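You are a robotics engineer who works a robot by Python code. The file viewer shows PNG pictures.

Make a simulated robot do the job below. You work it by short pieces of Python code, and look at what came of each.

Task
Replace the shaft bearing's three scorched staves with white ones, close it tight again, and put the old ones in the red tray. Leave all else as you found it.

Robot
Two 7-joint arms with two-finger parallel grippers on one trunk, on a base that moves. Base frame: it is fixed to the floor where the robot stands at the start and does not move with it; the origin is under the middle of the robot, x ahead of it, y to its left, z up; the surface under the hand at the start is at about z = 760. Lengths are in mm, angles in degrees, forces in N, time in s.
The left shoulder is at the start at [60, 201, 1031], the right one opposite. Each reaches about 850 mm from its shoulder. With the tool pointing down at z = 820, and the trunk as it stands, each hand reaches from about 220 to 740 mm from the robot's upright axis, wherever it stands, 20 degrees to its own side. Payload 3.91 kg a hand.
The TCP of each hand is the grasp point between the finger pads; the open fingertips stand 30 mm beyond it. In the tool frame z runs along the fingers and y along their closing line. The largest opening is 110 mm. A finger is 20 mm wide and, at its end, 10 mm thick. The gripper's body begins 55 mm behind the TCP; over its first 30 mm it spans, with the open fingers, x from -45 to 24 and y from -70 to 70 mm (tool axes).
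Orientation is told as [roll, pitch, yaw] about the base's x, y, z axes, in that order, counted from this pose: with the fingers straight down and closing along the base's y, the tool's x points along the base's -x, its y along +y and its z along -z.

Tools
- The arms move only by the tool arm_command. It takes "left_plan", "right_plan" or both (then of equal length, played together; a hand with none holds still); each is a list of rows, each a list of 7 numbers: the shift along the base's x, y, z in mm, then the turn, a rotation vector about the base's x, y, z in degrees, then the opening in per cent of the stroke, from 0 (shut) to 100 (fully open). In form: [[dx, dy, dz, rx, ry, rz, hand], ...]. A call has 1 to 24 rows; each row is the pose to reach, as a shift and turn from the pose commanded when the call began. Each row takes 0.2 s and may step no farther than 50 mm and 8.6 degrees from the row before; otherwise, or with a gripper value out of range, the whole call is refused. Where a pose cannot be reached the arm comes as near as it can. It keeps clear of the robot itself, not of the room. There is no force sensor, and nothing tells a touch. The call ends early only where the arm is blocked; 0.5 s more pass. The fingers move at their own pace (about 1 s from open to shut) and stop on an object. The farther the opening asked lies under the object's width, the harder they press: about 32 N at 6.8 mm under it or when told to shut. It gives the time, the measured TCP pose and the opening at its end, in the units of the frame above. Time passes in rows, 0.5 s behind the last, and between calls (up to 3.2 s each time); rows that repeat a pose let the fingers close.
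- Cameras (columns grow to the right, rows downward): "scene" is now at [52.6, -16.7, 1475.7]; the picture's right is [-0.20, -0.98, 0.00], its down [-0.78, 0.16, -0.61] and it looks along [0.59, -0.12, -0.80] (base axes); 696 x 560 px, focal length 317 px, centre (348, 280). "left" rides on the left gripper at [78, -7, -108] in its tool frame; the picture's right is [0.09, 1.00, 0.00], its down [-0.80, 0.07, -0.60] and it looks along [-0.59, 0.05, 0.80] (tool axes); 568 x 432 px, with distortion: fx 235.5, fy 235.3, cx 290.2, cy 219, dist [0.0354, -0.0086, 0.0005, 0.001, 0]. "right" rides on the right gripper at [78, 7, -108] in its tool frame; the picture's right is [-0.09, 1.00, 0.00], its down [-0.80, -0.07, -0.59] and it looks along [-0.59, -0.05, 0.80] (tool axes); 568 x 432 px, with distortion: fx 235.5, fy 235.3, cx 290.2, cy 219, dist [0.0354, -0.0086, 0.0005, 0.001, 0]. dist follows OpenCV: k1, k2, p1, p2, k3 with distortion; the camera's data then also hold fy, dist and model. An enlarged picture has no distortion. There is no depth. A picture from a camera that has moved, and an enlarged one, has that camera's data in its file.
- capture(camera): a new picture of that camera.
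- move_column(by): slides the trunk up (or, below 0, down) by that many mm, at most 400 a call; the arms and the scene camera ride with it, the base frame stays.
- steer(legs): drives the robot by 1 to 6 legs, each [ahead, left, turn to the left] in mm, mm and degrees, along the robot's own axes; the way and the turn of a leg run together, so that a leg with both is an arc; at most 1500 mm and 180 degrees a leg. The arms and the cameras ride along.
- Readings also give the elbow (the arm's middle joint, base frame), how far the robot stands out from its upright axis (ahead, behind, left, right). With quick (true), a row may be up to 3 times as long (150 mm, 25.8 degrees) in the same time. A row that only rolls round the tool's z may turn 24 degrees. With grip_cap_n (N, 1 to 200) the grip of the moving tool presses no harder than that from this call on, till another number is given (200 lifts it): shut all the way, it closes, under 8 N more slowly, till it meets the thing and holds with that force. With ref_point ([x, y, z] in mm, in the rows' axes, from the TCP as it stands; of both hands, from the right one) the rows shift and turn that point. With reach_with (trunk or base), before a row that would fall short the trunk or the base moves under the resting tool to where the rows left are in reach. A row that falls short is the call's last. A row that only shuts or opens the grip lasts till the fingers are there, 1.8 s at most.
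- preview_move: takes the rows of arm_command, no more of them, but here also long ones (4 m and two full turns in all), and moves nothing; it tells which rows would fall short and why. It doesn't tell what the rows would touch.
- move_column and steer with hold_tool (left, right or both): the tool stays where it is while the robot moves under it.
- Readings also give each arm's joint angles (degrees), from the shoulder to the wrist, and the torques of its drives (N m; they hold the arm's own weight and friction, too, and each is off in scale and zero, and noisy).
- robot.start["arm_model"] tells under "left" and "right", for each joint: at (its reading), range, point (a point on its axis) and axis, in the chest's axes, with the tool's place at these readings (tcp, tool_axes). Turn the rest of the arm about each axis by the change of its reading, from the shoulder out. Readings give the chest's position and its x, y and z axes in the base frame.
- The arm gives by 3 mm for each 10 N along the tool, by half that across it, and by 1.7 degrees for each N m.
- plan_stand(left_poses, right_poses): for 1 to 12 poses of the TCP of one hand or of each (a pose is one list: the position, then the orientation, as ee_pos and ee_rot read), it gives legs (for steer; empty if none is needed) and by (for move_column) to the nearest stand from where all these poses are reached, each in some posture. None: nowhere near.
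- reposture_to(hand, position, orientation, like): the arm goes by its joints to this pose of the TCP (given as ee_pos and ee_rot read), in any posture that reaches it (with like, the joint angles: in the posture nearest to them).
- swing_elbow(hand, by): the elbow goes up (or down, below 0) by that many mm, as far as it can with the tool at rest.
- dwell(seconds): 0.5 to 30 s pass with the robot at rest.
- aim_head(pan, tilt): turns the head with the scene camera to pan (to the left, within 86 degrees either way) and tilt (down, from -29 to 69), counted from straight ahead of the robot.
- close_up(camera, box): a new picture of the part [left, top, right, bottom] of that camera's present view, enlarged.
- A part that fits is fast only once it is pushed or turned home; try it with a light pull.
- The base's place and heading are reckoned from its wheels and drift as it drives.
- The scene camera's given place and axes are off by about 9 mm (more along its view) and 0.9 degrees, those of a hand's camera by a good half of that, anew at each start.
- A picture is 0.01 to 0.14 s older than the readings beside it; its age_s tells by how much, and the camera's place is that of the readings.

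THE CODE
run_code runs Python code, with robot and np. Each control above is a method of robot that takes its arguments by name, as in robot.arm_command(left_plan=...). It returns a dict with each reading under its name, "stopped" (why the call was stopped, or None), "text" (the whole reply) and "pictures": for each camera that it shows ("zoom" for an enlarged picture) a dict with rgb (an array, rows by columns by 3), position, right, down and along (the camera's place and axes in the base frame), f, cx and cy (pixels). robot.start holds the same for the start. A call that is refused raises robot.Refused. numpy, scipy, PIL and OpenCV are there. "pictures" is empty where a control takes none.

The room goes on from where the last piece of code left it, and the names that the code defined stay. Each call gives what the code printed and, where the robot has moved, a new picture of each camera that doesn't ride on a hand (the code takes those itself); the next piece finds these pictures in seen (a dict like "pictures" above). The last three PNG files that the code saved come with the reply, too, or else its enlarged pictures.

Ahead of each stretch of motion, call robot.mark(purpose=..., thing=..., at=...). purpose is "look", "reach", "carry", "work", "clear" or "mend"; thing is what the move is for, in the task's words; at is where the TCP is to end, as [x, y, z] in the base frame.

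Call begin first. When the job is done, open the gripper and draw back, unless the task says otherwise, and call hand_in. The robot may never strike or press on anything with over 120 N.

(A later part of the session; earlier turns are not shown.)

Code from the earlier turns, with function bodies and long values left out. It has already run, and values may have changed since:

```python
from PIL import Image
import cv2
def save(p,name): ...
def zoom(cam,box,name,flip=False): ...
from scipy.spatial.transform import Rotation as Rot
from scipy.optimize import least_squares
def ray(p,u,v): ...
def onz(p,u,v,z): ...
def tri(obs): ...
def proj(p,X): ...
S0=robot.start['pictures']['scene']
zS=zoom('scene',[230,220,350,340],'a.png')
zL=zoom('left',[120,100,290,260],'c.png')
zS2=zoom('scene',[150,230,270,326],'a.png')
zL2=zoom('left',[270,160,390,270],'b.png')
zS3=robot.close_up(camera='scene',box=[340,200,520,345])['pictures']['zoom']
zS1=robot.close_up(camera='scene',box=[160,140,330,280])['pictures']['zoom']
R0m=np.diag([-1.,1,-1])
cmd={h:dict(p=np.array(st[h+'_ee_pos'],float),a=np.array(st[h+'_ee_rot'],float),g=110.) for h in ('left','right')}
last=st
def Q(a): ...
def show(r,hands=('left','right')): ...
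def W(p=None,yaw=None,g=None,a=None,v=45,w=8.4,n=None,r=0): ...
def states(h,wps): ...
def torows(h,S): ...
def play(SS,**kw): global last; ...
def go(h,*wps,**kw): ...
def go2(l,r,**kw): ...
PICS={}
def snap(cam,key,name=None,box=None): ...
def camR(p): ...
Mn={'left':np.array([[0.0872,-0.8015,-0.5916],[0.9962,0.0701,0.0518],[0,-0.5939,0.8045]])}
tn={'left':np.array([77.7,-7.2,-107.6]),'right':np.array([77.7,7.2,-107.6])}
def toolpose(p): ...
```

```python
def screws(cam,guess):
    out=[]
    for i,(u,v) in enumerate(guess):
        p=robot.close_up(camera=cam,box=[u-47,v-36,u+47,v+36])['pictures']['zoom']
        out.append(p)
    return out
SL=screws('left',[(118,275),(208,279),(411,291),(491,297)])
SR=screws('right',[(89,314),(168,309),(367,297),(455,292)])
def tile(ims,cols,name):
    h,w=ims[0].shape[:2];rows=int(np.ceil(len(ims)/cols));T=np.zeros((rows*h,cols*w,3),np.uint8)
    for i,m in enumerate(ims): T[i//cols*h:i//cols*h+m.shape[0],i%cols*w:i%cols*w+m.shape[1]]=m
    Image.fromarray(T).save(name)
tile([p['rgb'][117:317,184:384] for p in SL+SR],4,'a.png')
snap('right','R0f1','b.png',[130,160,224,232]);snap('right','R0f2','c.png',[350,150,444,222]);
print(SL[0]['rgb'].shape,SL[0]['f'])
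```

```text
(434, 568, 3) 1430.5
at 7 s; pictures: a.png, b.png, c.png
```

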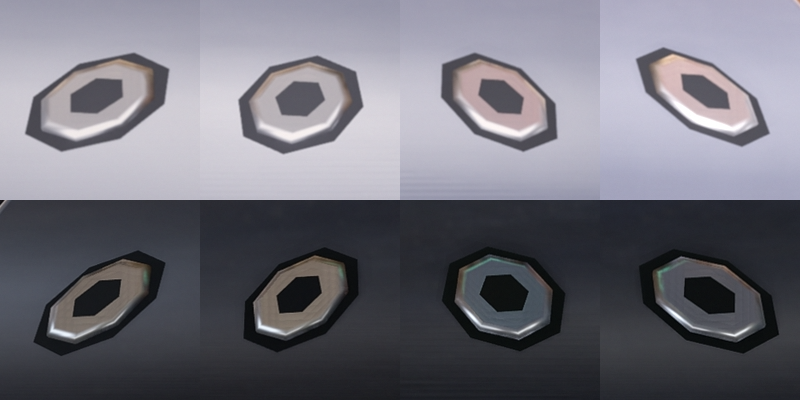

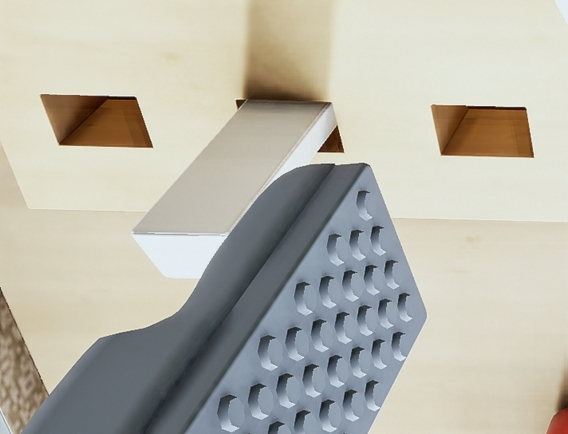

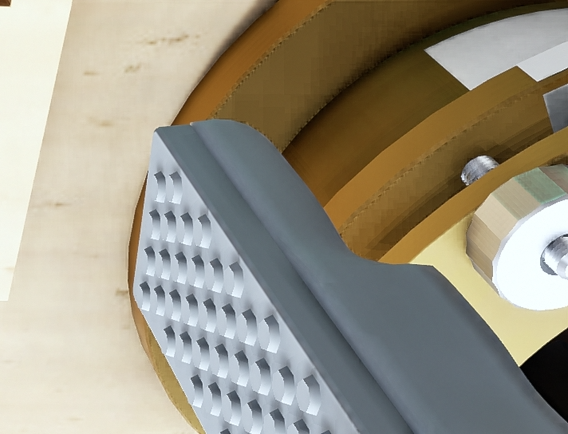

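```python
for k,p in dict(zS=zS,zS1=zS1,zS2=zS2,zS3=zS3,S0=S0).items(): p['cam']='scene';PICS[k]=p
for i in range(4):
    SL[i]['cam']='left';SR[i]['cam']='right'
def camray(p,u,v):
    d=ray(p,u,v)[1];return camR(p).T@d
# tool-frame observations: (cam, ray in camera, name, side, half opening)
TO=[]
for cam,SS,uv in (('left',SL,[(96.5,96),(100,99),(101,97),(105.5,91)]),('right',SR,[(95,97),(99,95),(104,93),(110,96)])):
    for p,(u,v),nm,sd in zip(SS,uv,('so','si','si','so'),(-1,-1,1,1)): TO.append((cam,camray(p,u+184,v+117),nm,sd,0,.0006))
TO+=[('right',camray(PICS['R0f1'],370,164),'tn',-1,55,.002),('right',camray(PICS['R0f1'],427,316),'tf',-1,55,.002),
     ('right',camray(PICS['R0f2'],155,128),'tn',1,55,.002),('right',camray(PICS['R0f2'],134,297),'tf',1,55,.002),
     ('left',camray(PICS['L2b'],125,260),'tn',-1,27,.003),('left',camray(PICS['L2b'],127,355),'tf',-1,27,.003),
     ('left',camray(PICS['L2b'],450,286),'tn',1,27,.003),('left',camray(PICS['L2b'],429,380),'tf',1,27,.003),
     ('left',camray(zL2,508,77),'tn',1,55,.002),('left',camray(zL2,471,179),'tf',1,55,.002),
     ('left',camray(zL,277,175),'tn',-1,55,.003),('left',camray(zL,286,251),'tf',-1,55,.003)]
OBS={'NL':[('zS',210,319),('zR',477,198),('zL',399,195),('L1',333.25,149.75),('L2b',269.5,147.5)],
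     'NR':[('zS',477,300),('zR',213,194),('zL',132,146),('L1',320.75,237.25),('L2a',462,364)],
     'FL':[('zS',228,122),('zR',338,383),('zL',379,382),('L1',451.5,152.5)],
     'bolt':[('zS',373,481),('zR',232,57),('zL',327,54)],
     'Hnnr':[('zS2',533,401),('zL2',143,79),('L2',219,43)],
     'h7':[('zS3',104,437),('zR2',495,123),('L2',491,127),('L1',298.2,247.5)],
     'f7':[('zS3',93,349),('zR2',482,201),('L2',527,57)],
     'h1':[('zS3',600,406),('zR2',77,111)],'f1':[('zS3',564,321),('zR2',105,190)]}
CAL={c:np.zeros(6) for c in ('left','right','scene')};VIEW={};PT={}
TP=np.array([24,-70,52,22,8,-8,30,0.])
def vkey(p): return (p['cam'],)+tuple(np.round(p['position'],1))
def basepose(p):
    """tool pose of a hand picture: mean of the two readings"""
    t,Rt=toolpose(p)
    if 'ee' in p and np.linalg.norm(p['ee']-t)<6:
        R2=Q(p['rot']).as_matrix()@R0m
        return (t+p['ee'])/2,Rot.from_matrix([Rt,R2]).mean().as_matrix()
    return t,Rt
def campose(p,cal=None,dv=None):
    c=(cal or CAL)[p['cam']]
    if p['cam']=='scene':
        R=camR(p);return p['position']+R@c[:3],R@Rot.from_rotvec(c[3:],degrees=True).as_matrix()
    if '_bp' not in p: p['_bp']=basepose(p)
    t,Rt=p['_bp']
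    if dv is None: dv=VIEW.get(vkey(p),np.zeros(6))
    Rt=Rot.from_rotvec(dv[3:],degrees=True).as_matrix()@Rt;t=t+dv[:3]
    return t+Rt@(tn[p['cam']]+c[:3]),Rt@Rot.from_matrix(Mn[p['cam']]).as_matrix()@Rot.from_rotvec(c[3:],degrees=True).as_matrix()
def C(p):
    if isinstance(p,str): p=PICS[p]
    o,R=campose(p);q=dict(p);q.update(position=o,right=R[:,0],down=R[:,1],along=R[:,2]);return q
def BA(verbose=True,extra=None):
    global TP
    names=list(OBS);ob=[(n,PICS[k],camray(PICS[k],u,v),k) for n in names for k,u,v in OBS[n]]
    vk=list({vkey(p):1 for _,p,_,_ in ob if p['cam']!='scene'})
    x0=np.r_[np.concatenate([CAL[c] for c in CAL]),TP,np.concatenate([VIEW.get(k,np.zeros(6)) for k in vk]),
             np.concatenate([PT[n] if n in PT else tri([(C(k),u,v) for k,u,v in OBS[n]])[0] for n in names])]
    def un(x):
        cal={c:x[6*i:6*i+6] for i,c in enumerate(CAL)};tp=x[18:26];o=26
        vw={k:x[o+6*i:o+6*i+6] for i,k in enumerate(vk)};o+=6*len(vk)
        return cal,tp,vw,{n:x[o+3*i:o+3*i+3] for i,n in enumerate(names)}
    def f(x,det=False):
        cal,tp,vw,pt=un(x);r=[];cache={};D=[]
        for n,p,d,k in ob:
            key=vkey(p)
            if key not in cache: cache[key]=campose(p,cal,vw.get(key))
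            o,R=cache[key];e=R.T@(pt[n]-o);L=np.linalg.norm(e);e=e/L-d
            s=(0.7 if 'dist' in p else 1.3)/p['f'];r.append(e/s);D.append((n,k,round(float(np.linalg.norm(e)*L),2)))
        mc={c:(tn[c]+cal[c][:3],Rot.from_matrix(Mn[c]).as_matrix()@Rot.from_rotvec(cal[c][3:],degrees=True).as_matrix()) for c in ('left','right')}
        for cam,d,nm,sd,hw,s in TO:
            X={'so':[tp[0],sd*tp[2],tp[1]],'si':[tp[0],sd*tp[3],tp[1]],'tn':[tp[4],sd*(hw+tp[7]),tp[6]],'tf':[tp[5],sd*(hw+tp[7]),tp[6]]}[nm]
            o,R=mc[cam];e=R.T@(np.array(X)-o);L=np.linalg.norm(e);e=e/L-d;r.append(e/s);D.append((nm,cam,round(float(np.linalg.norm(e)*L),2)))
        for c in cal: r.append(cal[c]/(np.array([3,3,4,.4,.4,.4]) if c!='scene' else np.array([5,5,8,.6,.6,.6])))
        for k in vw: r.append(vw[k]/np.array([.6,.6,.5,.08,.08,.08]))
        r.append([(tp[0]-24)/2,(tp[4]+tp[5])/.3,(tp[6]-30)/1.,tp[7]/1.5])
        if extra: r.append(extra(pt))
        return D if det else np.concatenate(r)
    s=least_squares(f,x0,loss='soft_l1',f_scale=2.)
    cal,TP,vw,pt=un(s.x);CAL.update(cal);VIEW.update(vw);PT.update(pt)
    cov=np.sqrt(np.diag(np.linalg.inv(s.jac.T@s.jac)));c2,t2,_,p2=un(cov)
    if verbose:
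        print('cost',s.cost,len(s.fun)-len(s.x))
        for c in CAL: print(c,CAL[c],'+-',c2[c])
        print('tool',TP)
        for n in names: print(n,PT[n],'+-',p2[n])
        print([d for d in f(s.x,True) if d[2]>.6])
BA()
```

```text
cost 14.524632094031215 122
left [-6.47 -2.26  5.71 -0.19  0.09  0.01] +- [0.69 0.23 1.27 0.15 0.08 0.04]
right [-2.32  3.45  7.75 -0.28  0.11  0.38] +- [0.71 0.27 1.26 0.17 0.09 0.05]
scene [-5.11  1.14 -4.21 -0.09  0.24 -0.45] +- [3.17 3.47 2.55 0.26 0.22 0.18]
tool [ 23.97 -64.57  45.83  25.13   9.57  -9.6   29.36   0.76]
NL [495.53  96.12 898.45] +- [0.5  0.49 1.54]
NR [481.08 -31.65 899.06] +- [0.56 0.62 1.5 ]
FL [623.13  81.81 899.6 ] +- [1.26 0.67 1.97]
bolt [461.95  35.46 778.83] +- [1.05 0.73 2.26]
Hnnr [566.41 168.32 772.09] +- [1.17 0.84 3.03]
h7 [ 444.29 -144.05  798.1 ] +- [0.85 0.95 2.09]
f7 [ 513.63 -152.82  798.42] +- [1.05 1.02 2.18]
h1 [ 403.99 -470.79  799.13] +- [ 3.7   7.06 10.22]
f1 [ 466.68 -471.71  810.38] +- [ 7.54 10.52 14.86]
[('NL', 'zR', 0.61), ('NR', 'L1', 1.07), ('FL', 'zR', 0.79), ('Hnnr', 'L2', 0.98)]
at 7 s; pictures: none, as the robot has not moved
```

```python
from scipy.ndimage import map_coordinates,gaussian_filter
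cmd['left']['p']+=np.array([-2,-0.1,0])
def circ(c,r,z,n=180,a0=0,a1=360):
    t=np.radians(np.linspace(a0,a1,n));return np.stack([c[0]+r*np.cos(t),c[1]+r*np.sin(t),z+0*t],1)
def overlay(key,curves,name=None,s=2,crop=None,dots=False):
    p=C(key);im=cv2.resize(p['rgb'],None,fx=s,fy=s,interpolation=cv2.INTER_CUBIC).copy()
    cols=[(255,0,0),(0,200,0),(0,80,255),(255,0,255),(0,220,220),(255,140,0)]
    for i,c in enumerate(curves):
        uv=proj(p,c)*s-.5
        if len(uv)==1 or dots:
            for q in uv: cv2.circle(im,tuple((q*16).round().astype(int)),16*(1 if dots else 2),cols[i%6],-1,cv2.LINE_AA,4)
        else: cv2.polylines(im,[(uv*16).round().astype(np.int32)],False,cols[i%6],1,cv2.LINE_AA,4)
    if crop: im=im[int(crop[1]*s):int(crop[3]*s),int(crop[0]*s):int(crop[2]*s)]
    if name: Image.fromarray(im).save(name)
    return im
def edgepts(key,curve,win):
    p=C(key);im=gaussian_filter(p['rgb'].astype(float),(.7,.7,0));uv=proj(p,curve);t=np.gradient(uv,axis=0);t/=np.linalg.norm(t,axis=1)[:,None];nr=t[:,::-1]*[1,-1]
    ss=np.arange(-win,win+.01,.25);out=[];H,Wd=im.shape[:2]
    for q,n in zip(uv,nr):
        if not(win+1<q[0]<Wd-win-1 and win+1<q[1]<H-win-1): continue
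        P=q+ss[:,None]*n-.5;pr=np.stack([map_coordinates(im[...,k],[P[:,1],P[:,0]],order=1) for k in range(3)],1)
        g=np.linalg.norm(np.gradient(pr,axis=0),axis=1);i=g.argmax()
        if 1<i<len(ss)-2 and g[i]>1.5:
            w=np.clip(g[max(0,i-3):i+4]-.6*g[i],0,None);out.append(q+n*(ss[max(0,i-3):i+4]@w/w.sum()))
    return np.array(out)
def fitcircle(items,c,r,z,wins=(6,3,2),fix=()):
    x=np.array([c[0],c[1],r,z],float);x0=x.copy()
    for win in wins:
        rays=[]
        for key,a0,a1 in items:
            p=C(key)
            for u,v in edgepts(key,circ(x[:2],x[2],x[3],max(8,int((a1-a0)/3)),a0,a1),win): rays.append(np.r_[ray(p,u,v)])
        A=np.array(rays)
        def f(x):
            P=A[:,:3]+A[:,3:]*((x[3]-A[:,2])/A[:,5])[:,None];return np.r_[np.linalg.norm(P[:,:2]-x[:2],axis=1)-x[2],[(x[i]-x0[i])*100 for i in fix]]
        s=least_squares(f,x,loss='cauchy',f_scale=.3);x=s.x
    return x,float(np.median(np.abs(s.fun))),len(A)
cen=(PT['NR'][:2]+PT['FL'][:2])/2;print(cen,np.linalg.norm(PT['NR']-PT['FL'])/2,np.linalg.norm(PT['NL'][:2]-cen))
o=fitcircle([('zS',-90,90),('L2',90,270),('zL',0,100),('zR',100,200),('L1',0,130)],cen,105,887);print(o)
i=fitcircle([('zS',100,260),('L2',100,230),('zL',10,100),('L1',30,170)],cen,55,887);print(i)
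cv=[circ(o[0],o[0][2],o[0][3]),circ(i[0],i[0][2],i[0][3])]+[circ(PT[n],15,PT[n][2]) for n in ('NL','NR','FL')]+[circ(PT[n],15,o[0][3]) for n in ('NL','NR','FL')]
overlay('zS',cv,'a.png',1.5);overlay('L2',cv,'b.png',3,[200,0,568,220]);overlay('zR',cv,'c.png',1.5);
```

```text
[552.1   25.08] 90.89892668685508 90.81040160593895
(array([551.89,  25.23, 103.41, 886.28]), 0.23131466079430396, 184)
(array([551.6 ,  26.96,  56.27, 890.23]), 0.19526473909538566, 117)
at 7 s; pictures: a.png, b.png, c.png
```

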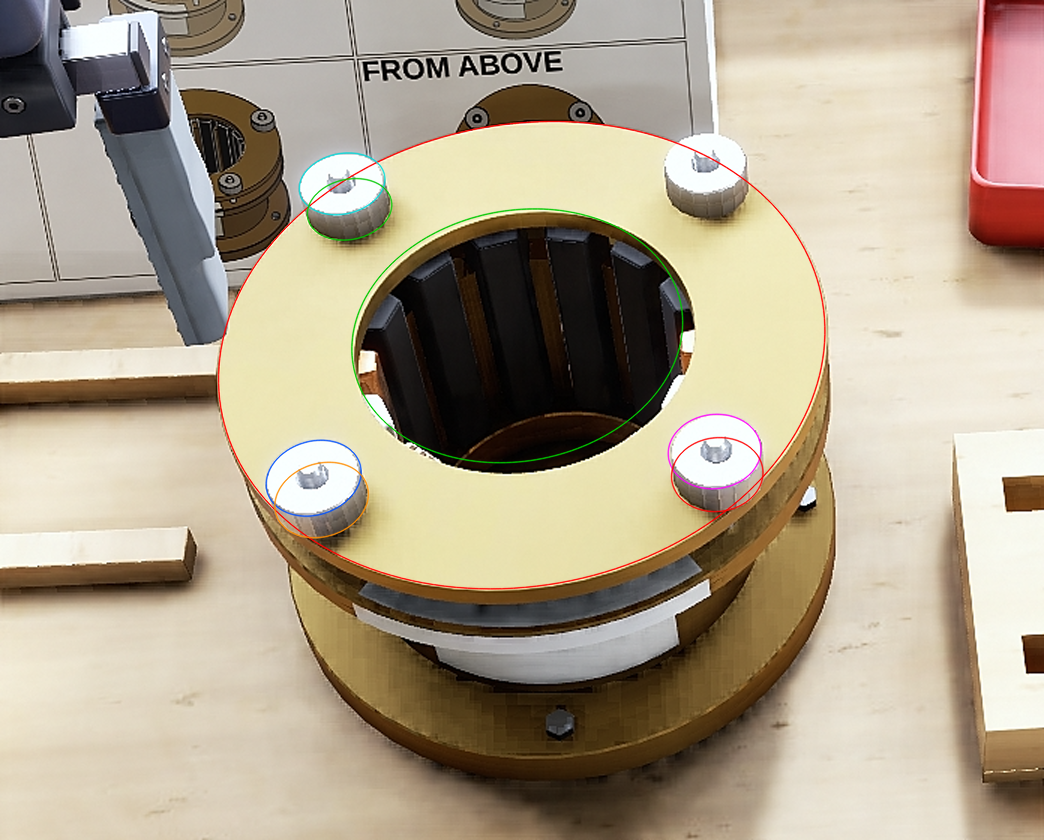

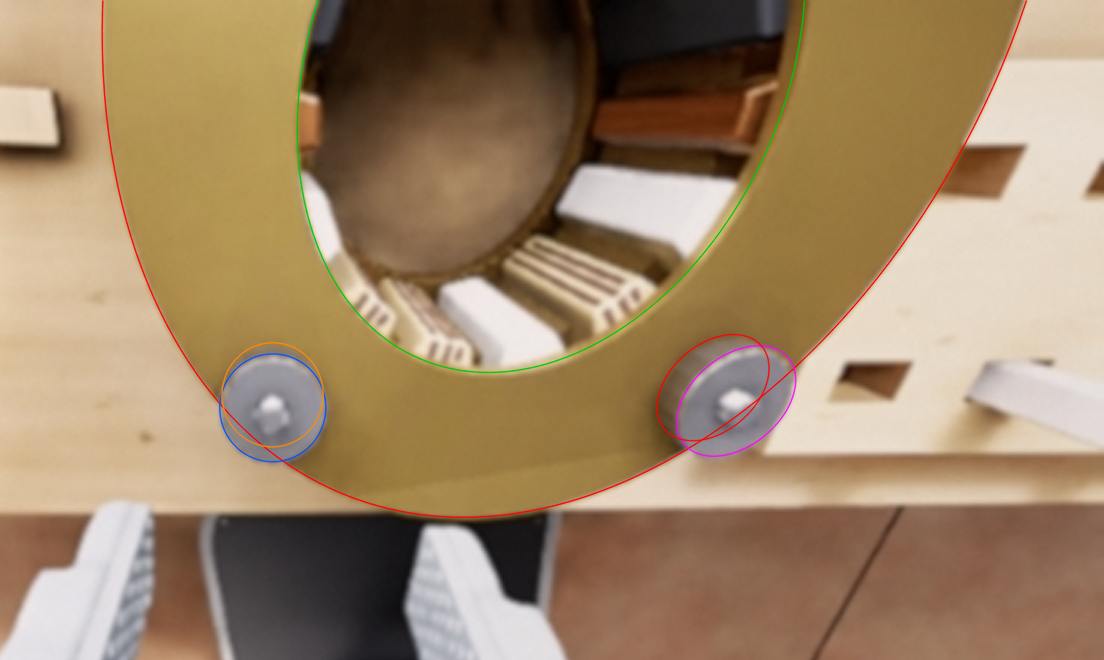

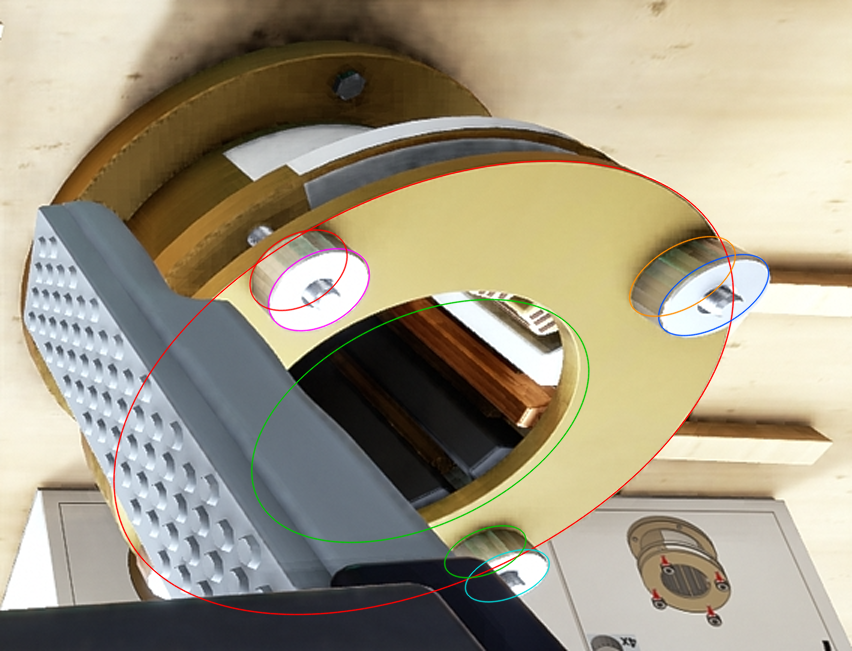

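```python
ZC=886.3
cen=np.array([552.0,25.2])
NUT={'NL':PT['NL'][:2].copy(),'NR':PT['NR'][:2].copy(),'FL':PT['FL'][:2].copy()};NUT['FR']=2*cen-NUT['NL']
def P3(xy,z): return np.array([xy[0],xy[1],z],float)
robot.mark(purpose='reach',thing='near-left nut of the shaft bearing',at=list(P3(NUT['NL'],919)))
r=go('left',W(P3(NUT['NL'],945),yaw=-205,g=46,v=30,r=15),W(P3(NUT['NL'],919),v=14));show(r,['left'])
p=snap('left','L3','a.png',[225,130,365,237])
print(proj(C(p),[P3(NUT['NL'],898.5)]))
overlay('L3',[circ(NUT['NL'],15,898.5),circ(NUT['NL'],15,ZC)],'a.png',1.5);
```

```text
t 8.8 stopped None
left pos [494.7, 96.8, 919.6] rot [-0.1, -0.1, 154.9] w 45.6 | cmd [495.53  96.12 919.  ] [   0.    0. -205.] 
   q [4.7, 44.2, 32.0, 91.1, -45.2, 66.2, -159.0] tq [-5.8, -18.4, 4.68, -3.2, -0.18, -0.11, 0.05]
[[283.61 246.63]]
at 9 s; pictures: scene, a.png
```

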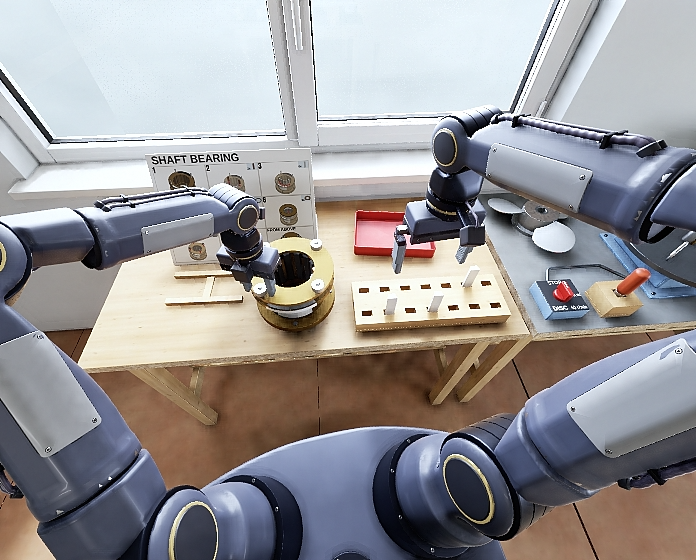

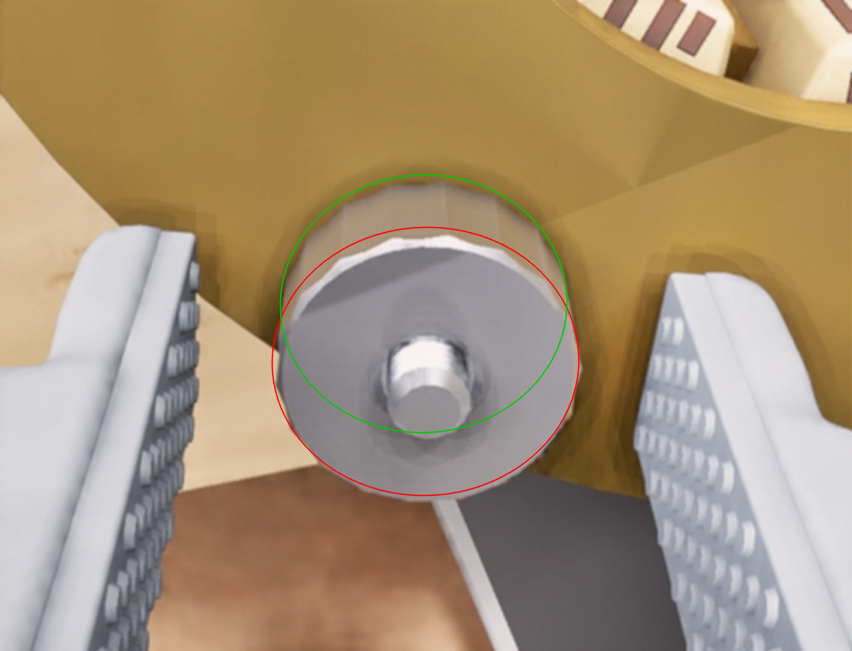

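```python
robot.mark(purpose='work',thing='unscrew the near-left nut',at=list(P3(NUT['NL'],921)))
r=go('left',W(g=0));show(r,['left'])
a=snap('left','L4',None,[248,145,342,217])
try:
    r=go('left',W(P3(NUT['NL'],920),yaw=-25,w=22.6))
except robot.Refused as e:
    print('refused',e); r=go('left',W(yaw=-25,w=22.6))
show(r,['left'])
b=snap('left','L5',None,[248,145,342,217])
tile([a['rgb'],b['rgb']],2,'a.png')
snap('scene','S5','b.png',[215,245,331,338]);
```

```text
t 10.0 stopped None
left pos [493.7, 97.9, 919.2] rot [-0.2, -0.1, 154.8] w 27.7 | cmd [495.53  96.12 919.  ] [   0.    0. -205.] 
   q [4.7, 44.3, 32.0, 91.2, -45.2, 66.1, -159.0] tq [-6.76, -17.72, 4.97, -3.34, 0.1, 0.02, 0.08]
t 12.0 stopped None
left pos [496.3, 95.8, 919.3] rot [0.1, -0.5, -24.8] w 27.3 | cmd [495.53  96.12 920.  ] [  0.   0. -25.] 
   q [-21.2, 40.1, -6.5, 91.2, -18.4, 55.4, 2.5] tq [-4.81, -16.47, 0.45, -3.3, 0.01, 1.16, 0.05]
at 12 s; pictures: scene, a.png, b.png
```

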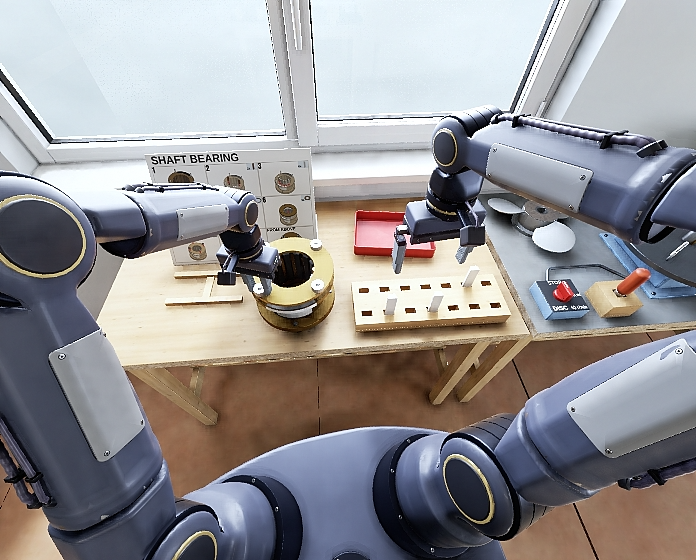

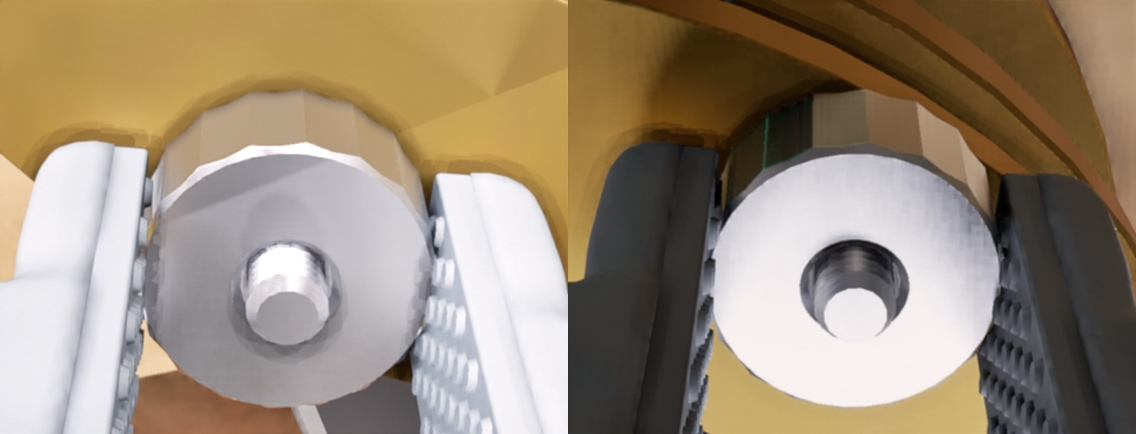

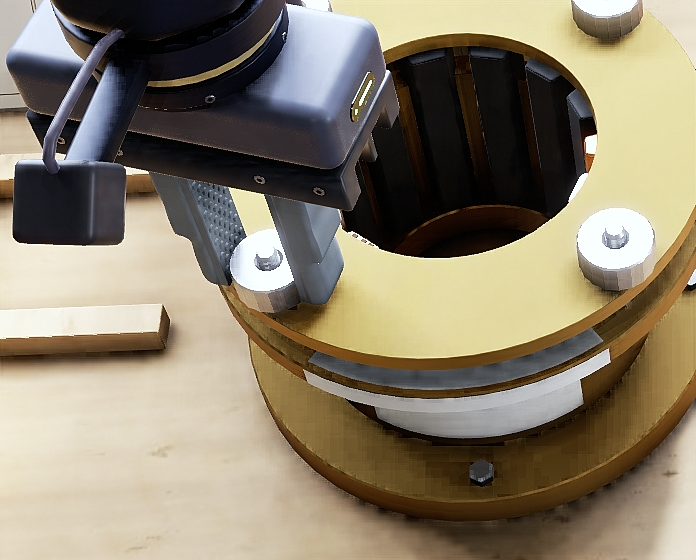

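```python
print([l for l in last['text'].split('\n') if 'allow' in l])
print(robot.preview_move(left_plan=[[0,0,0,0,0,90,0],[0,0,0,0,0,175,0]])['text'])
r=go('left',W(P3(NUT['NL'],922.5),yaw=145,w=22.6));show(r,['left'])
c=snap('left','L6',None,[248,145,342,217])
tile([b['rgb'],c['rgb']],2,'a.png')
print([l for l in last['text'].split('\n') if 'allow' in l or 'elbow' in l])
```

```text
["left joints allow a turn about the tool's z of: [200.0, -230.0]"]
every row is in reach
t 14.1 stopped None
left pos [494.5, 97.0, 920.6] rot [-0.1, -0.3, 145.3] w 27.2 | cmd [495.53  96.12 922.5 ] [  0.   0. 145.] 
   q [-47.6, 49.9, -47.9, 91.1, 17.8, 56.2, 145.5] tq [-8.36, -18.81, -2.43, -6.15, 0.59, 0.24, 0.03]
['left_elbow: [231.8, 94.4, 1301.3]', 'right_elbow: [92.8, -310.7, 1349.5]', "left joints allow a turn about the tool's z of: [360.0, -60.0]"]
at 14 s; pictures: scene, a.png
```

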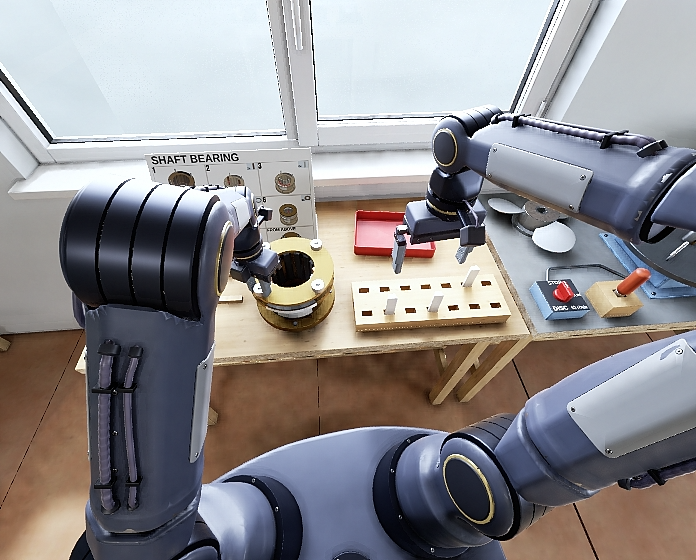

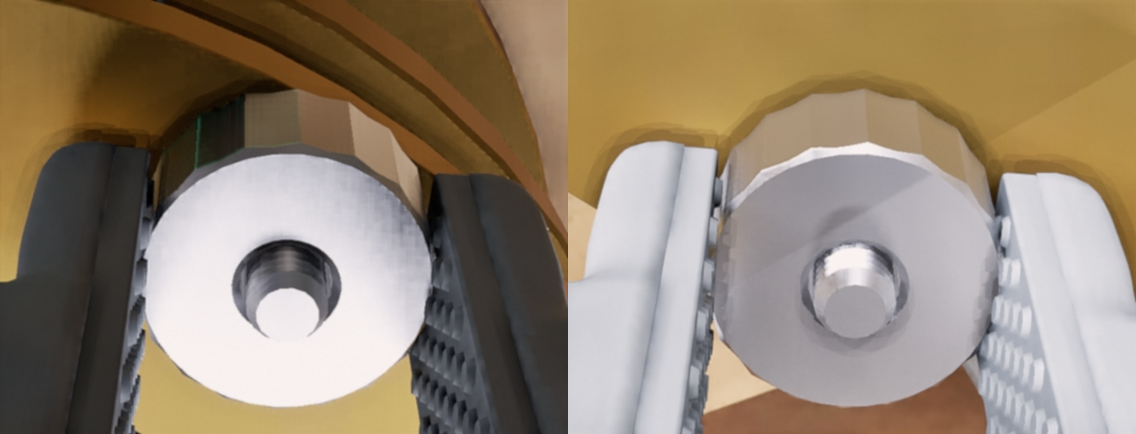

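```python
PITCH=1.25
turned={'NL':350.}
def regrip(h,xy,z,yaw):
    return go(h,W(P3(xy,z),g=42),W(yaw=yaw,w=23.9),W(g=0))
def stroke(h,xy,z,yaw):
    return go(h,W(P3(xy,z),yaw=yaw,w=23.9))
BOX={'left':[248,145,342,217]}
def unscrew_once(h,n,y0,y1,key):
    z=919+PITCH*turned[n]/360
    regrip(h,NUT[n],z,y0);w0=last[h+'_gripper_width']
    a=snap(h,key+'a',None,BOX[h])
    turned[n]+=y1-y0
    r=stroke(h,NUT[n],919+PITCH*turned[n]/360+2.5,y1);print(n,turned[n],'w0',w0);show(r,[h])
    b=snap(h,key+'b',None,BOX[h])
    return a['rgb'],b['rgb']
ims=unscrew_once('left','NL',-200,158,'NL2');tile(list(ims),2,'a.png')
```

```text
NL 708.0 w0 28.9
t 22.0 stopped None
left pos [494.6, 97.1, 922.3] rot [-0.1, -0.3, 158.4] w 28.9 | cmd [495.53  96.12 923.96] [  0.   0. 158.] 
   q [-48.9, 51.1, -50.4, 90.8, 20.3, 57.0, 156.7] tq [-7.29, -18.11, -3.26, -6.23, 0.57, -0.4, 0.01]
at 22 s; pictures: scene, a.png
```

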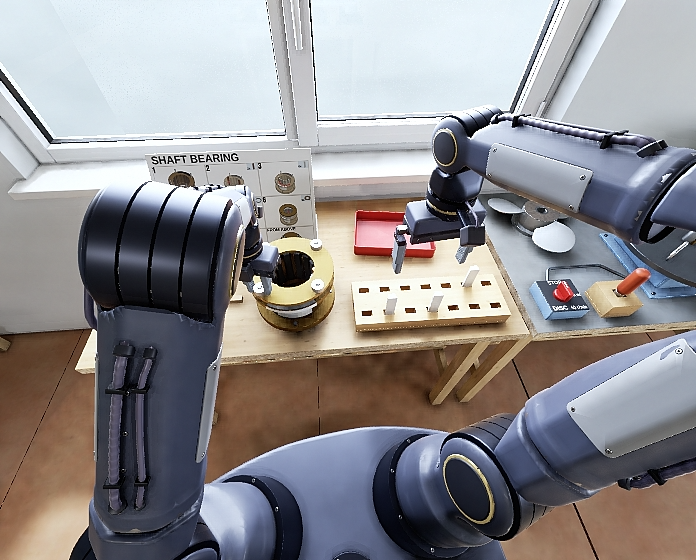

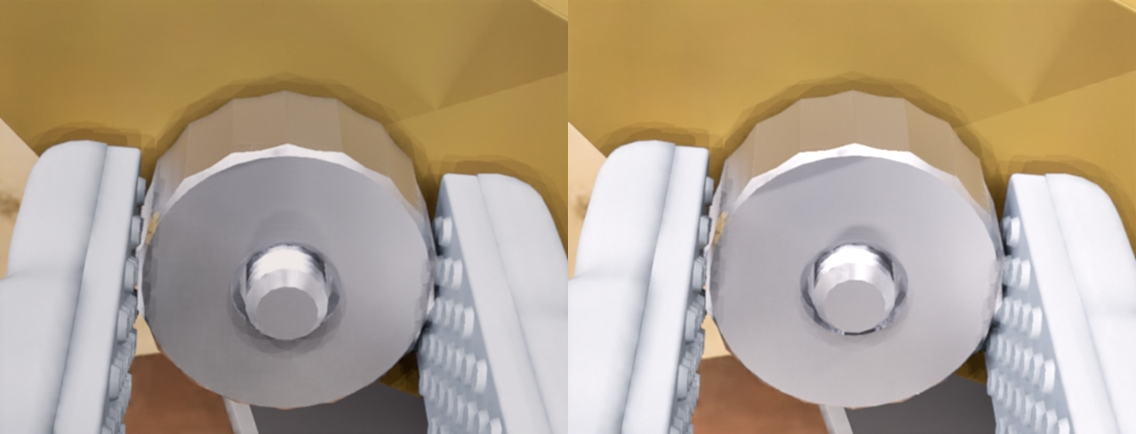

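```python
def shift(a,b,c=(286,305),r=36):
    g=lambda m:cv2.GaussianBlur(cv2.cvtColor(m,cv2.COLOR_RGB2GRAY),(0,0),1.2).astype(np.float32)
    A,B=g(a),g(b);T=A[c[1]-r:c[1]+r,c[0]-r:c[0]+r];S=B[c[1]-r-30:c[1]+r+10,c[0]-r-10:c[0]+r+10]
    m=cv2.matchTemplate(S,T,cv2.TM_CCOEFF_NORMED);i,j=np.unravel_index(m.argmax(),m.shape);return j-10,i-30,round(float(m.max()),2)
print(shift(*ims,r=30))
ims=unscrew_once('left','NL',-200,158,'NL3');tile(list(ims),2,'a.png');print(shift(*ims,c=(286,298),r=30))
```

```text
(np.int64(0), np.int64(-7), 0.98)
NL 1066.0 w0 28.8
t 29.9 stopped None
left pos [495.7, 96.8, 922.1] rot [-0.2, -0.2, 157.9] w 28.8 | cmd [495.53  96.12 925.2 ] [  0.   0. 158.] 
   q [-48.1, 50.1, -48.7, 90.8, 18.4, 56.6, 157.8] tq [-6.81, -17.97, -3.26, -5.48, 0.16, 0.1, 0.01]
(np.int64(-1), np.int64(-6), 0.92)
at 30 s; pictures: scene, a.png
```

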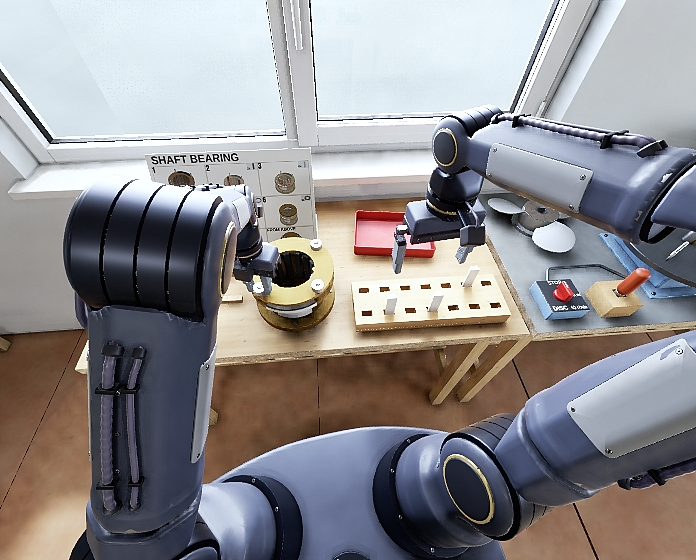

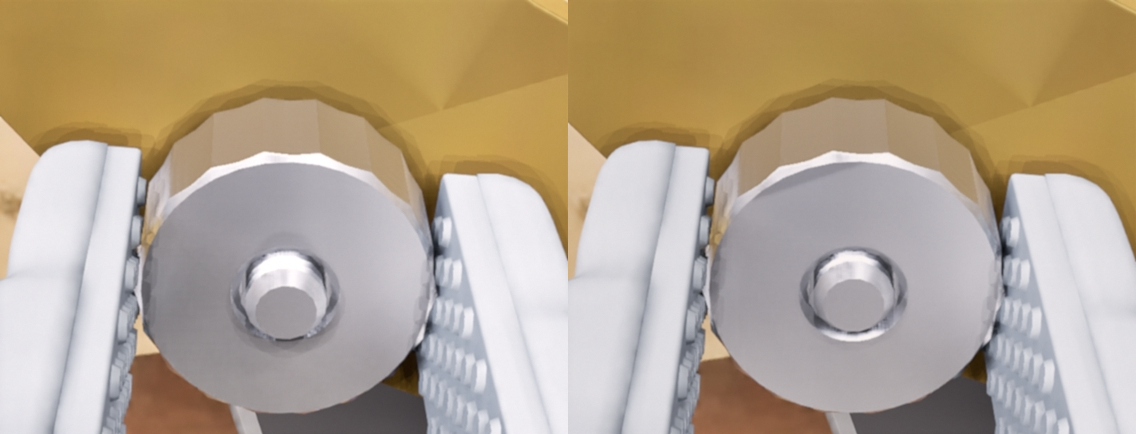

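```python
ims=unscrew_once('left','NL',-200,158,'NL4');tile(list(ims),2,'a.png');print(shift(*ims,c=(286,302),r=28))
```

```text
NL 1424.0 w0 28.5
t 37.8 stopped None
left pos [495.1, 97.5, 923.8] rot [0.0, -0.4, 158.1] w 28.3 | cmd [495.53  96.12 926.44] [  0.   0. 158.] 
   q [-48.2, 50.2, -49.1, 90.5, 18.7, 57.3, 157.7] tq [-6.59, -18.51, -3.6, -6.31, 0.38, -0.64, 0.03]
(np.int64(1), np.int64(-6), 0.81)
at 38 s; pictures: scene, a.png
```

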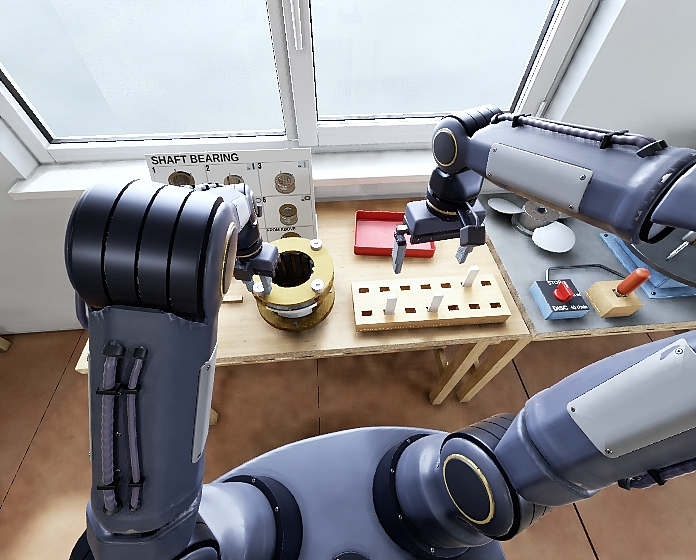

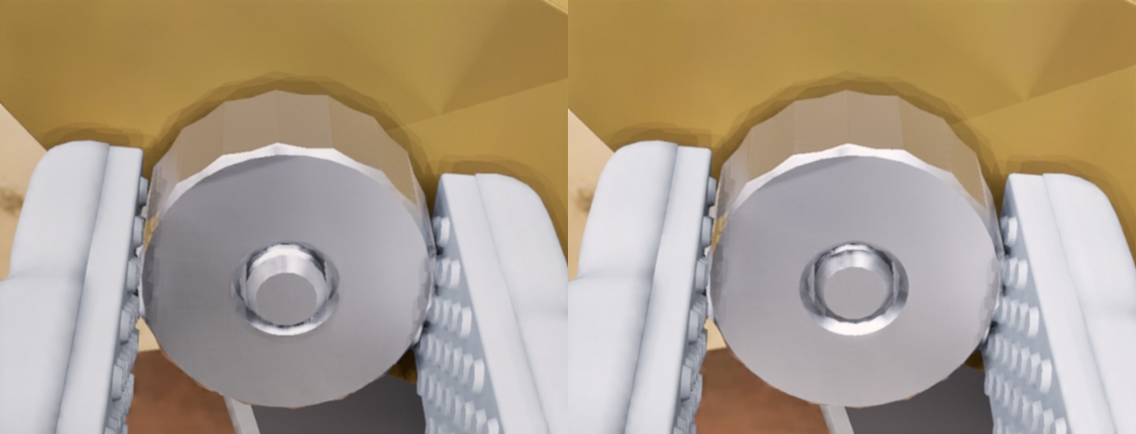

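```python
def zlift(h,n,key):
    p=PICS[key+'b'];return basepose(p)[0][2]-(919+PITCH*turned[n]/360)
print([round(zlift('left','NL','NL4'),2)])
out=[]
for k in range(5,9):
    a,b=unscrew_once('left','NL',-200,158,'NL%d'%k);out+=[a[150:420,140:440],b[150:420,140:440]]
    dz=zlift('left','NL','NL%d'%k);s=shift(a,b,c=(286,297-5*(k-4)),r=24);print('dz',dz,s)
    if dz>1.4: break
tile(out,4,'a.png')
```

```text
[np.float64(0.58)]
NL 1782.0 w0 28.1
t 45.5 stopped None
left pos [494.8, 95.2, 928.4] rot [0.1, -0.2, 158.2] w 28.1 | cmd [495.53  96.12 927.69] [  0.   0. 158.] 
   q [-47.8, 49.2, -48.1, 90.5, 17.6, 57.2, 158.6] tq [-5.31, -15.58, -2.95, -4.09, 0.0, -0.16, -0.03]
dz 3.2247749639178664 (np.int64(-3), np.int64(6), 0.42)
at 45 s; pictures: scene, a.png
```

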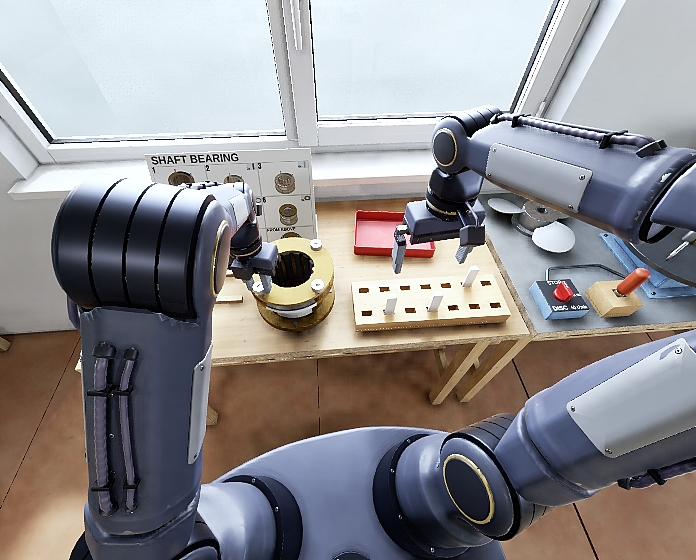

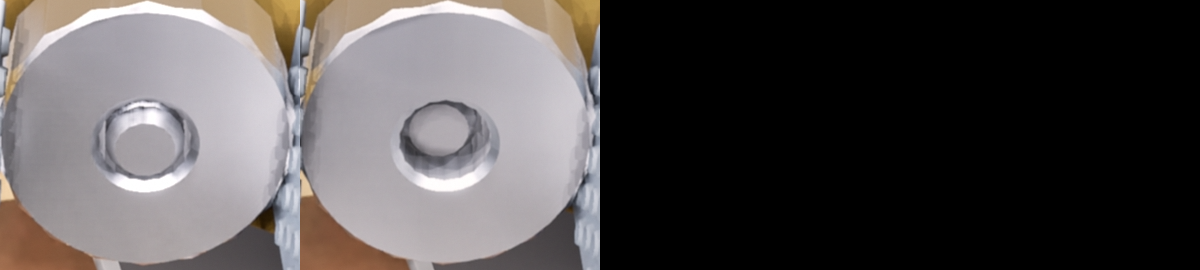

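```python
PARK={'NL':np.array([478.,236.]),'FL':np.array([486.,300.]),'FR':np.array([602.,-205.]),'NR':np.array([594.,-270.])}
robot.mark(purpose='carry',thing='near-left nut to the table (right hand reaches for the far-right nut)',at=[478,236,791])
SLp=states('left',[W(P3(NUT['NL'],942),v=8),W(P3(NUT['NL'],965),yaw=145,v=20,r=12),W([480,215,950],yaw=70,r=40),W(P3(PARK['NL'],840),yaw=10)])
SRp=states('right',[W(P3(NUT['FR'],990),a=[0,0,-150],g=50,n=len(SLp))])
print(len(SLp),len(SRp));k=11
r=play({'left':SLp[:k],'right':SRp[:k]});show(r)
snap('left','L7');snap('right','R1')
r=play({'left':SLp[k:],'right':SRp[k:]});show(r)
snap('left','L8');snap('right','R2')
tile([PICS[k]['rgb'] for k in ('L7','L8','R1','R2')],2,'a.png')
```

```text
20 20
t 48.9 stopped None
left pos [482.5, 193.0, 951.8] rot [-0.2, 0.0, 84.2] w 28.1 | cmd [483.09 191.47 951.02] [ 0.  0. 84.] 
   q [-31.6, 33.5, -34.4, 95.1, -2.3, 56.5, 87.3] tq [-4.88, -12.69, -0.31, -4.36, -0.06, -0.09, 0.01]
right pos [507.1, -126.7, 1026.3] rot [0.0, -0.1, -82.5] w 77.1 | cmd [ 506.69 -127.97 1024.83] [  0.     0.04 -82.5 ] 
   q [-22.7, 32.1, -8.0, 81.3, -15.8, 73.0, 103.6] tq [-3.5, -16.29, 1.14, -5.77, -0.2, -0.03, -0.07]
t 51.8 stopped None
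left pos [476.7, 234.9, 841.0] rot [-0.3, 0.2, 10.3] w 28.1 | cmd [478. 236. 840.] [ 0.  0. 10.] 
   q [-7.6, 39.9, -15.6, 100.5, -15.3, 40.1, 17.5] tq [-5.83, -15.91, 1.09, -3.54, 0.01, 0.08, 0.05]
right pos [609.4, -42.3, 990.7] rot [-0.1, -0.3, -149.8] w 50.0 | cmd [608.47 -45.72 990.  ] [   0.    0. -150.] 
   q [-28.6, 58.3, -20.6, 48.2, -1.8, 81.4, 166.7] tq [-4.45, -23.47, -0.34, -6.06, -0.23, -0.04, -0.06]
at 52 s; pictures: scene, a.png
```

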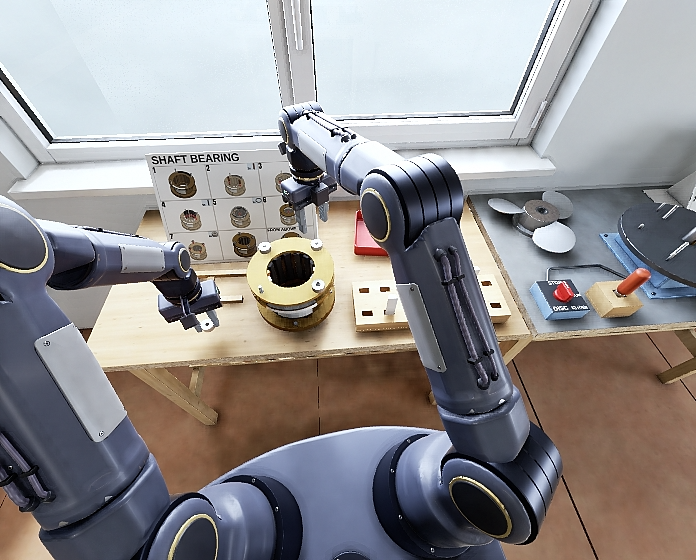

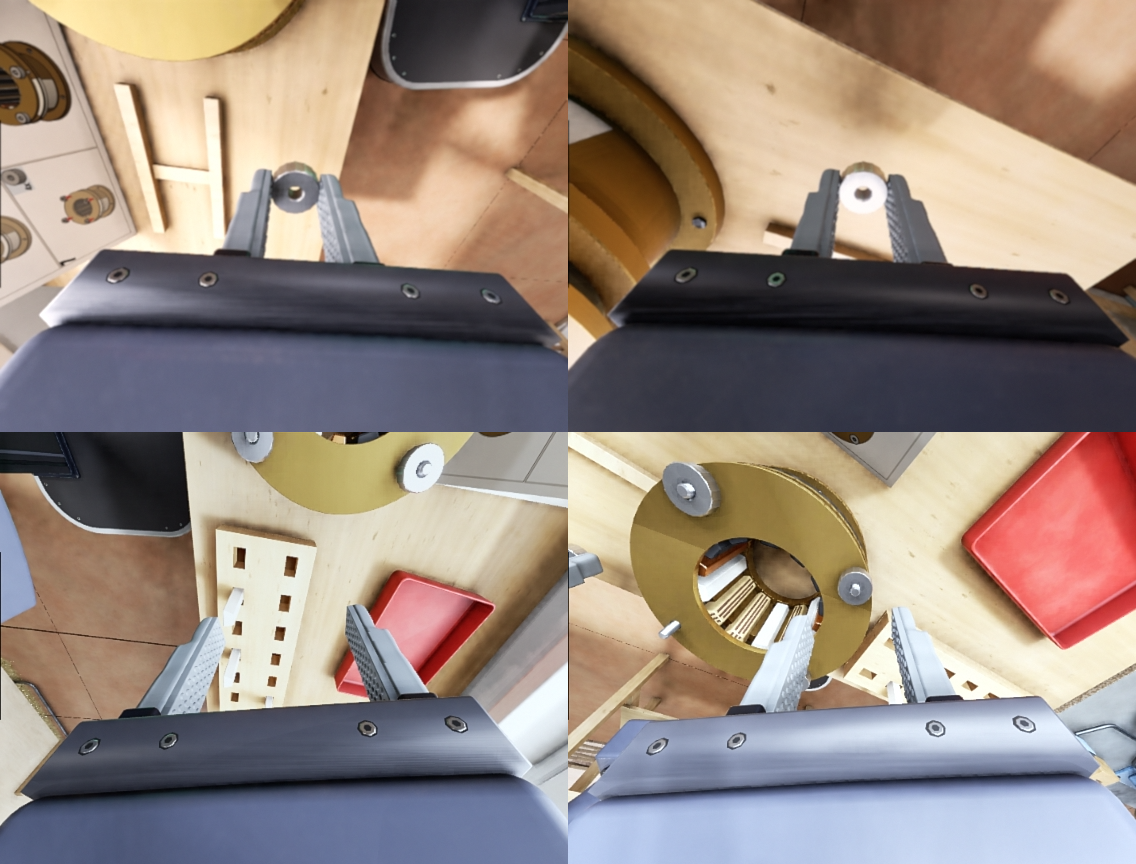

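```python
a=snap('right','R2a',None,[240,120,360,212]);b=snap('right','R2b',None,[70,15,190,107]);c=snap('right','R2c',None,[70,90,250,228]);d=snap('right','R2d',None,[380,0,568,230])
tile([x['rgb'] for x in (a,b,c,d)],2,'a.png')
snap('scene','S8','b.png',[140,145,290,270])
a=snap('left','L8a',None,[100,170,240,277]);b=snap('left','L8b',None,BOX['left'])
tile([a['rgb'],b['rgb']],2,'c.png')
print(toolpose(PICS['R2'])[0],toolpose(PICS['R1'])[0],toolpose(PICS['L8'])[0],toolpose(PICS['L7'])[0])
```

```text
[609.94 -43.66 989.92] [ 506.65 -127.   1027.49] [476.23 236.3  840.2 ] [482.74 191.12 953.37]
at 52 s; pictures: a.png, b.png, c.png
```

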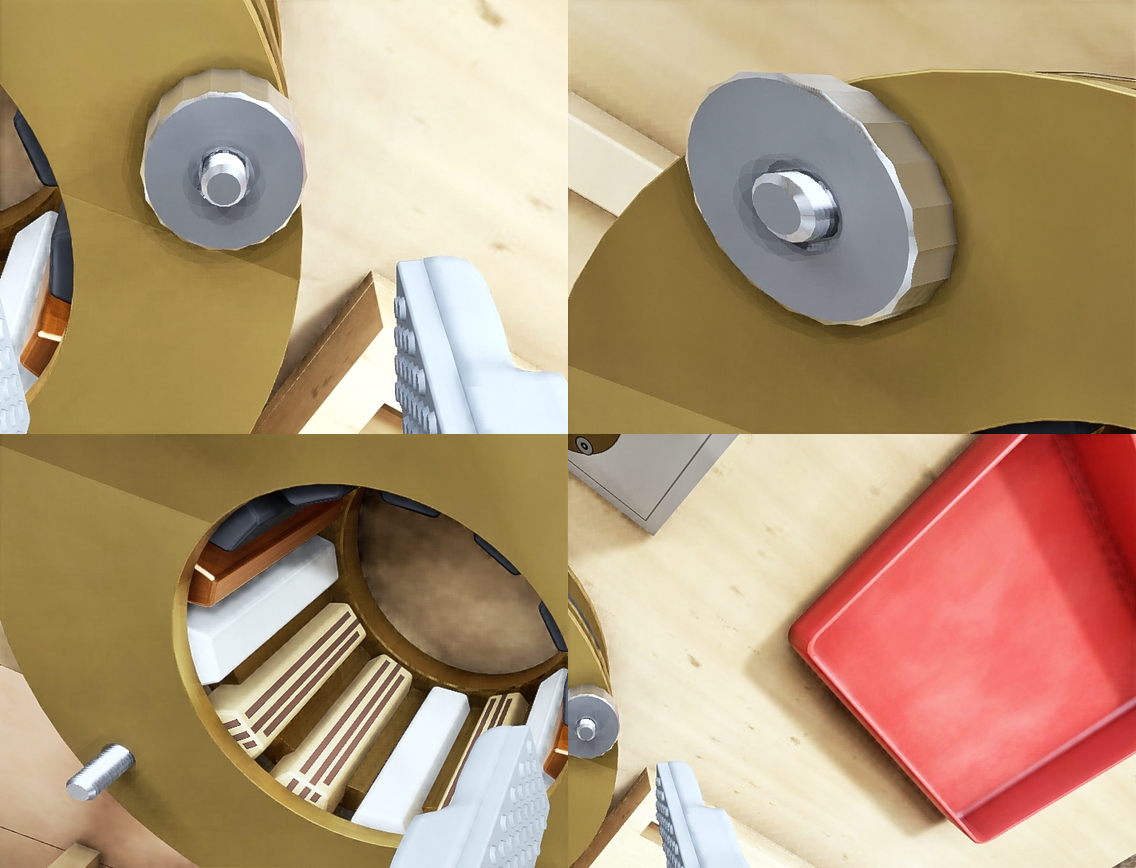

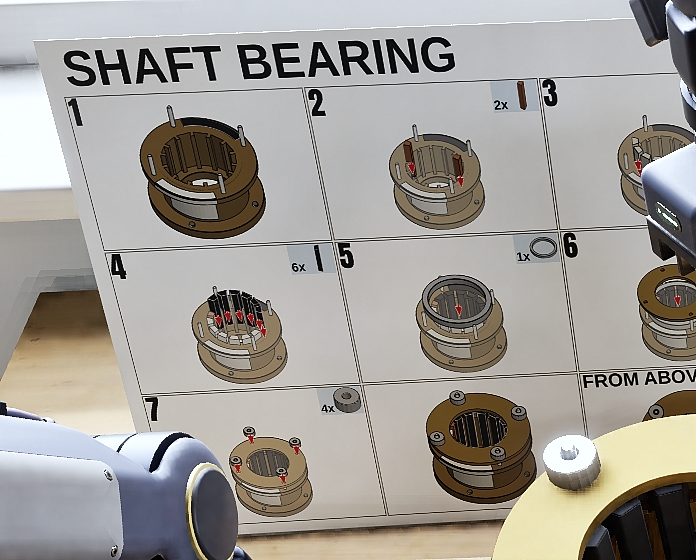

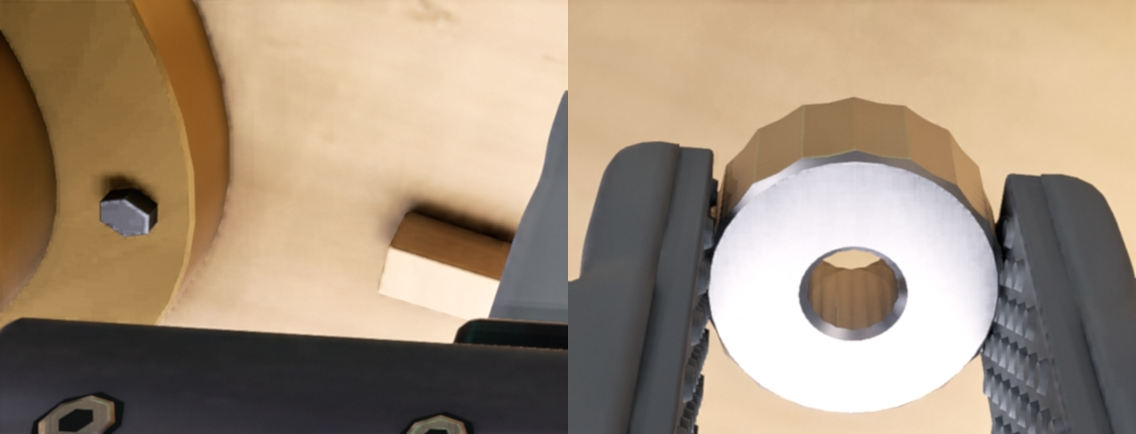

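```python
def crop(key,box,s,name=None,grid=True):
    im=PICS[key]['rgb'][box[1]:box[3],box[0]:box[2]];im=cv2.resize(im,None,fx=s,fy=s,interpolation=cv2.INTER_CUBIC)
    if name: Image.fromarray(im).save(name)
    return im
crop('R1',[190,0,510,290],3,'a.png');crop('L7',[60,60,260,260],4,'b.png');
```

```text
at 52 s; pictures: a.png, b.png
```

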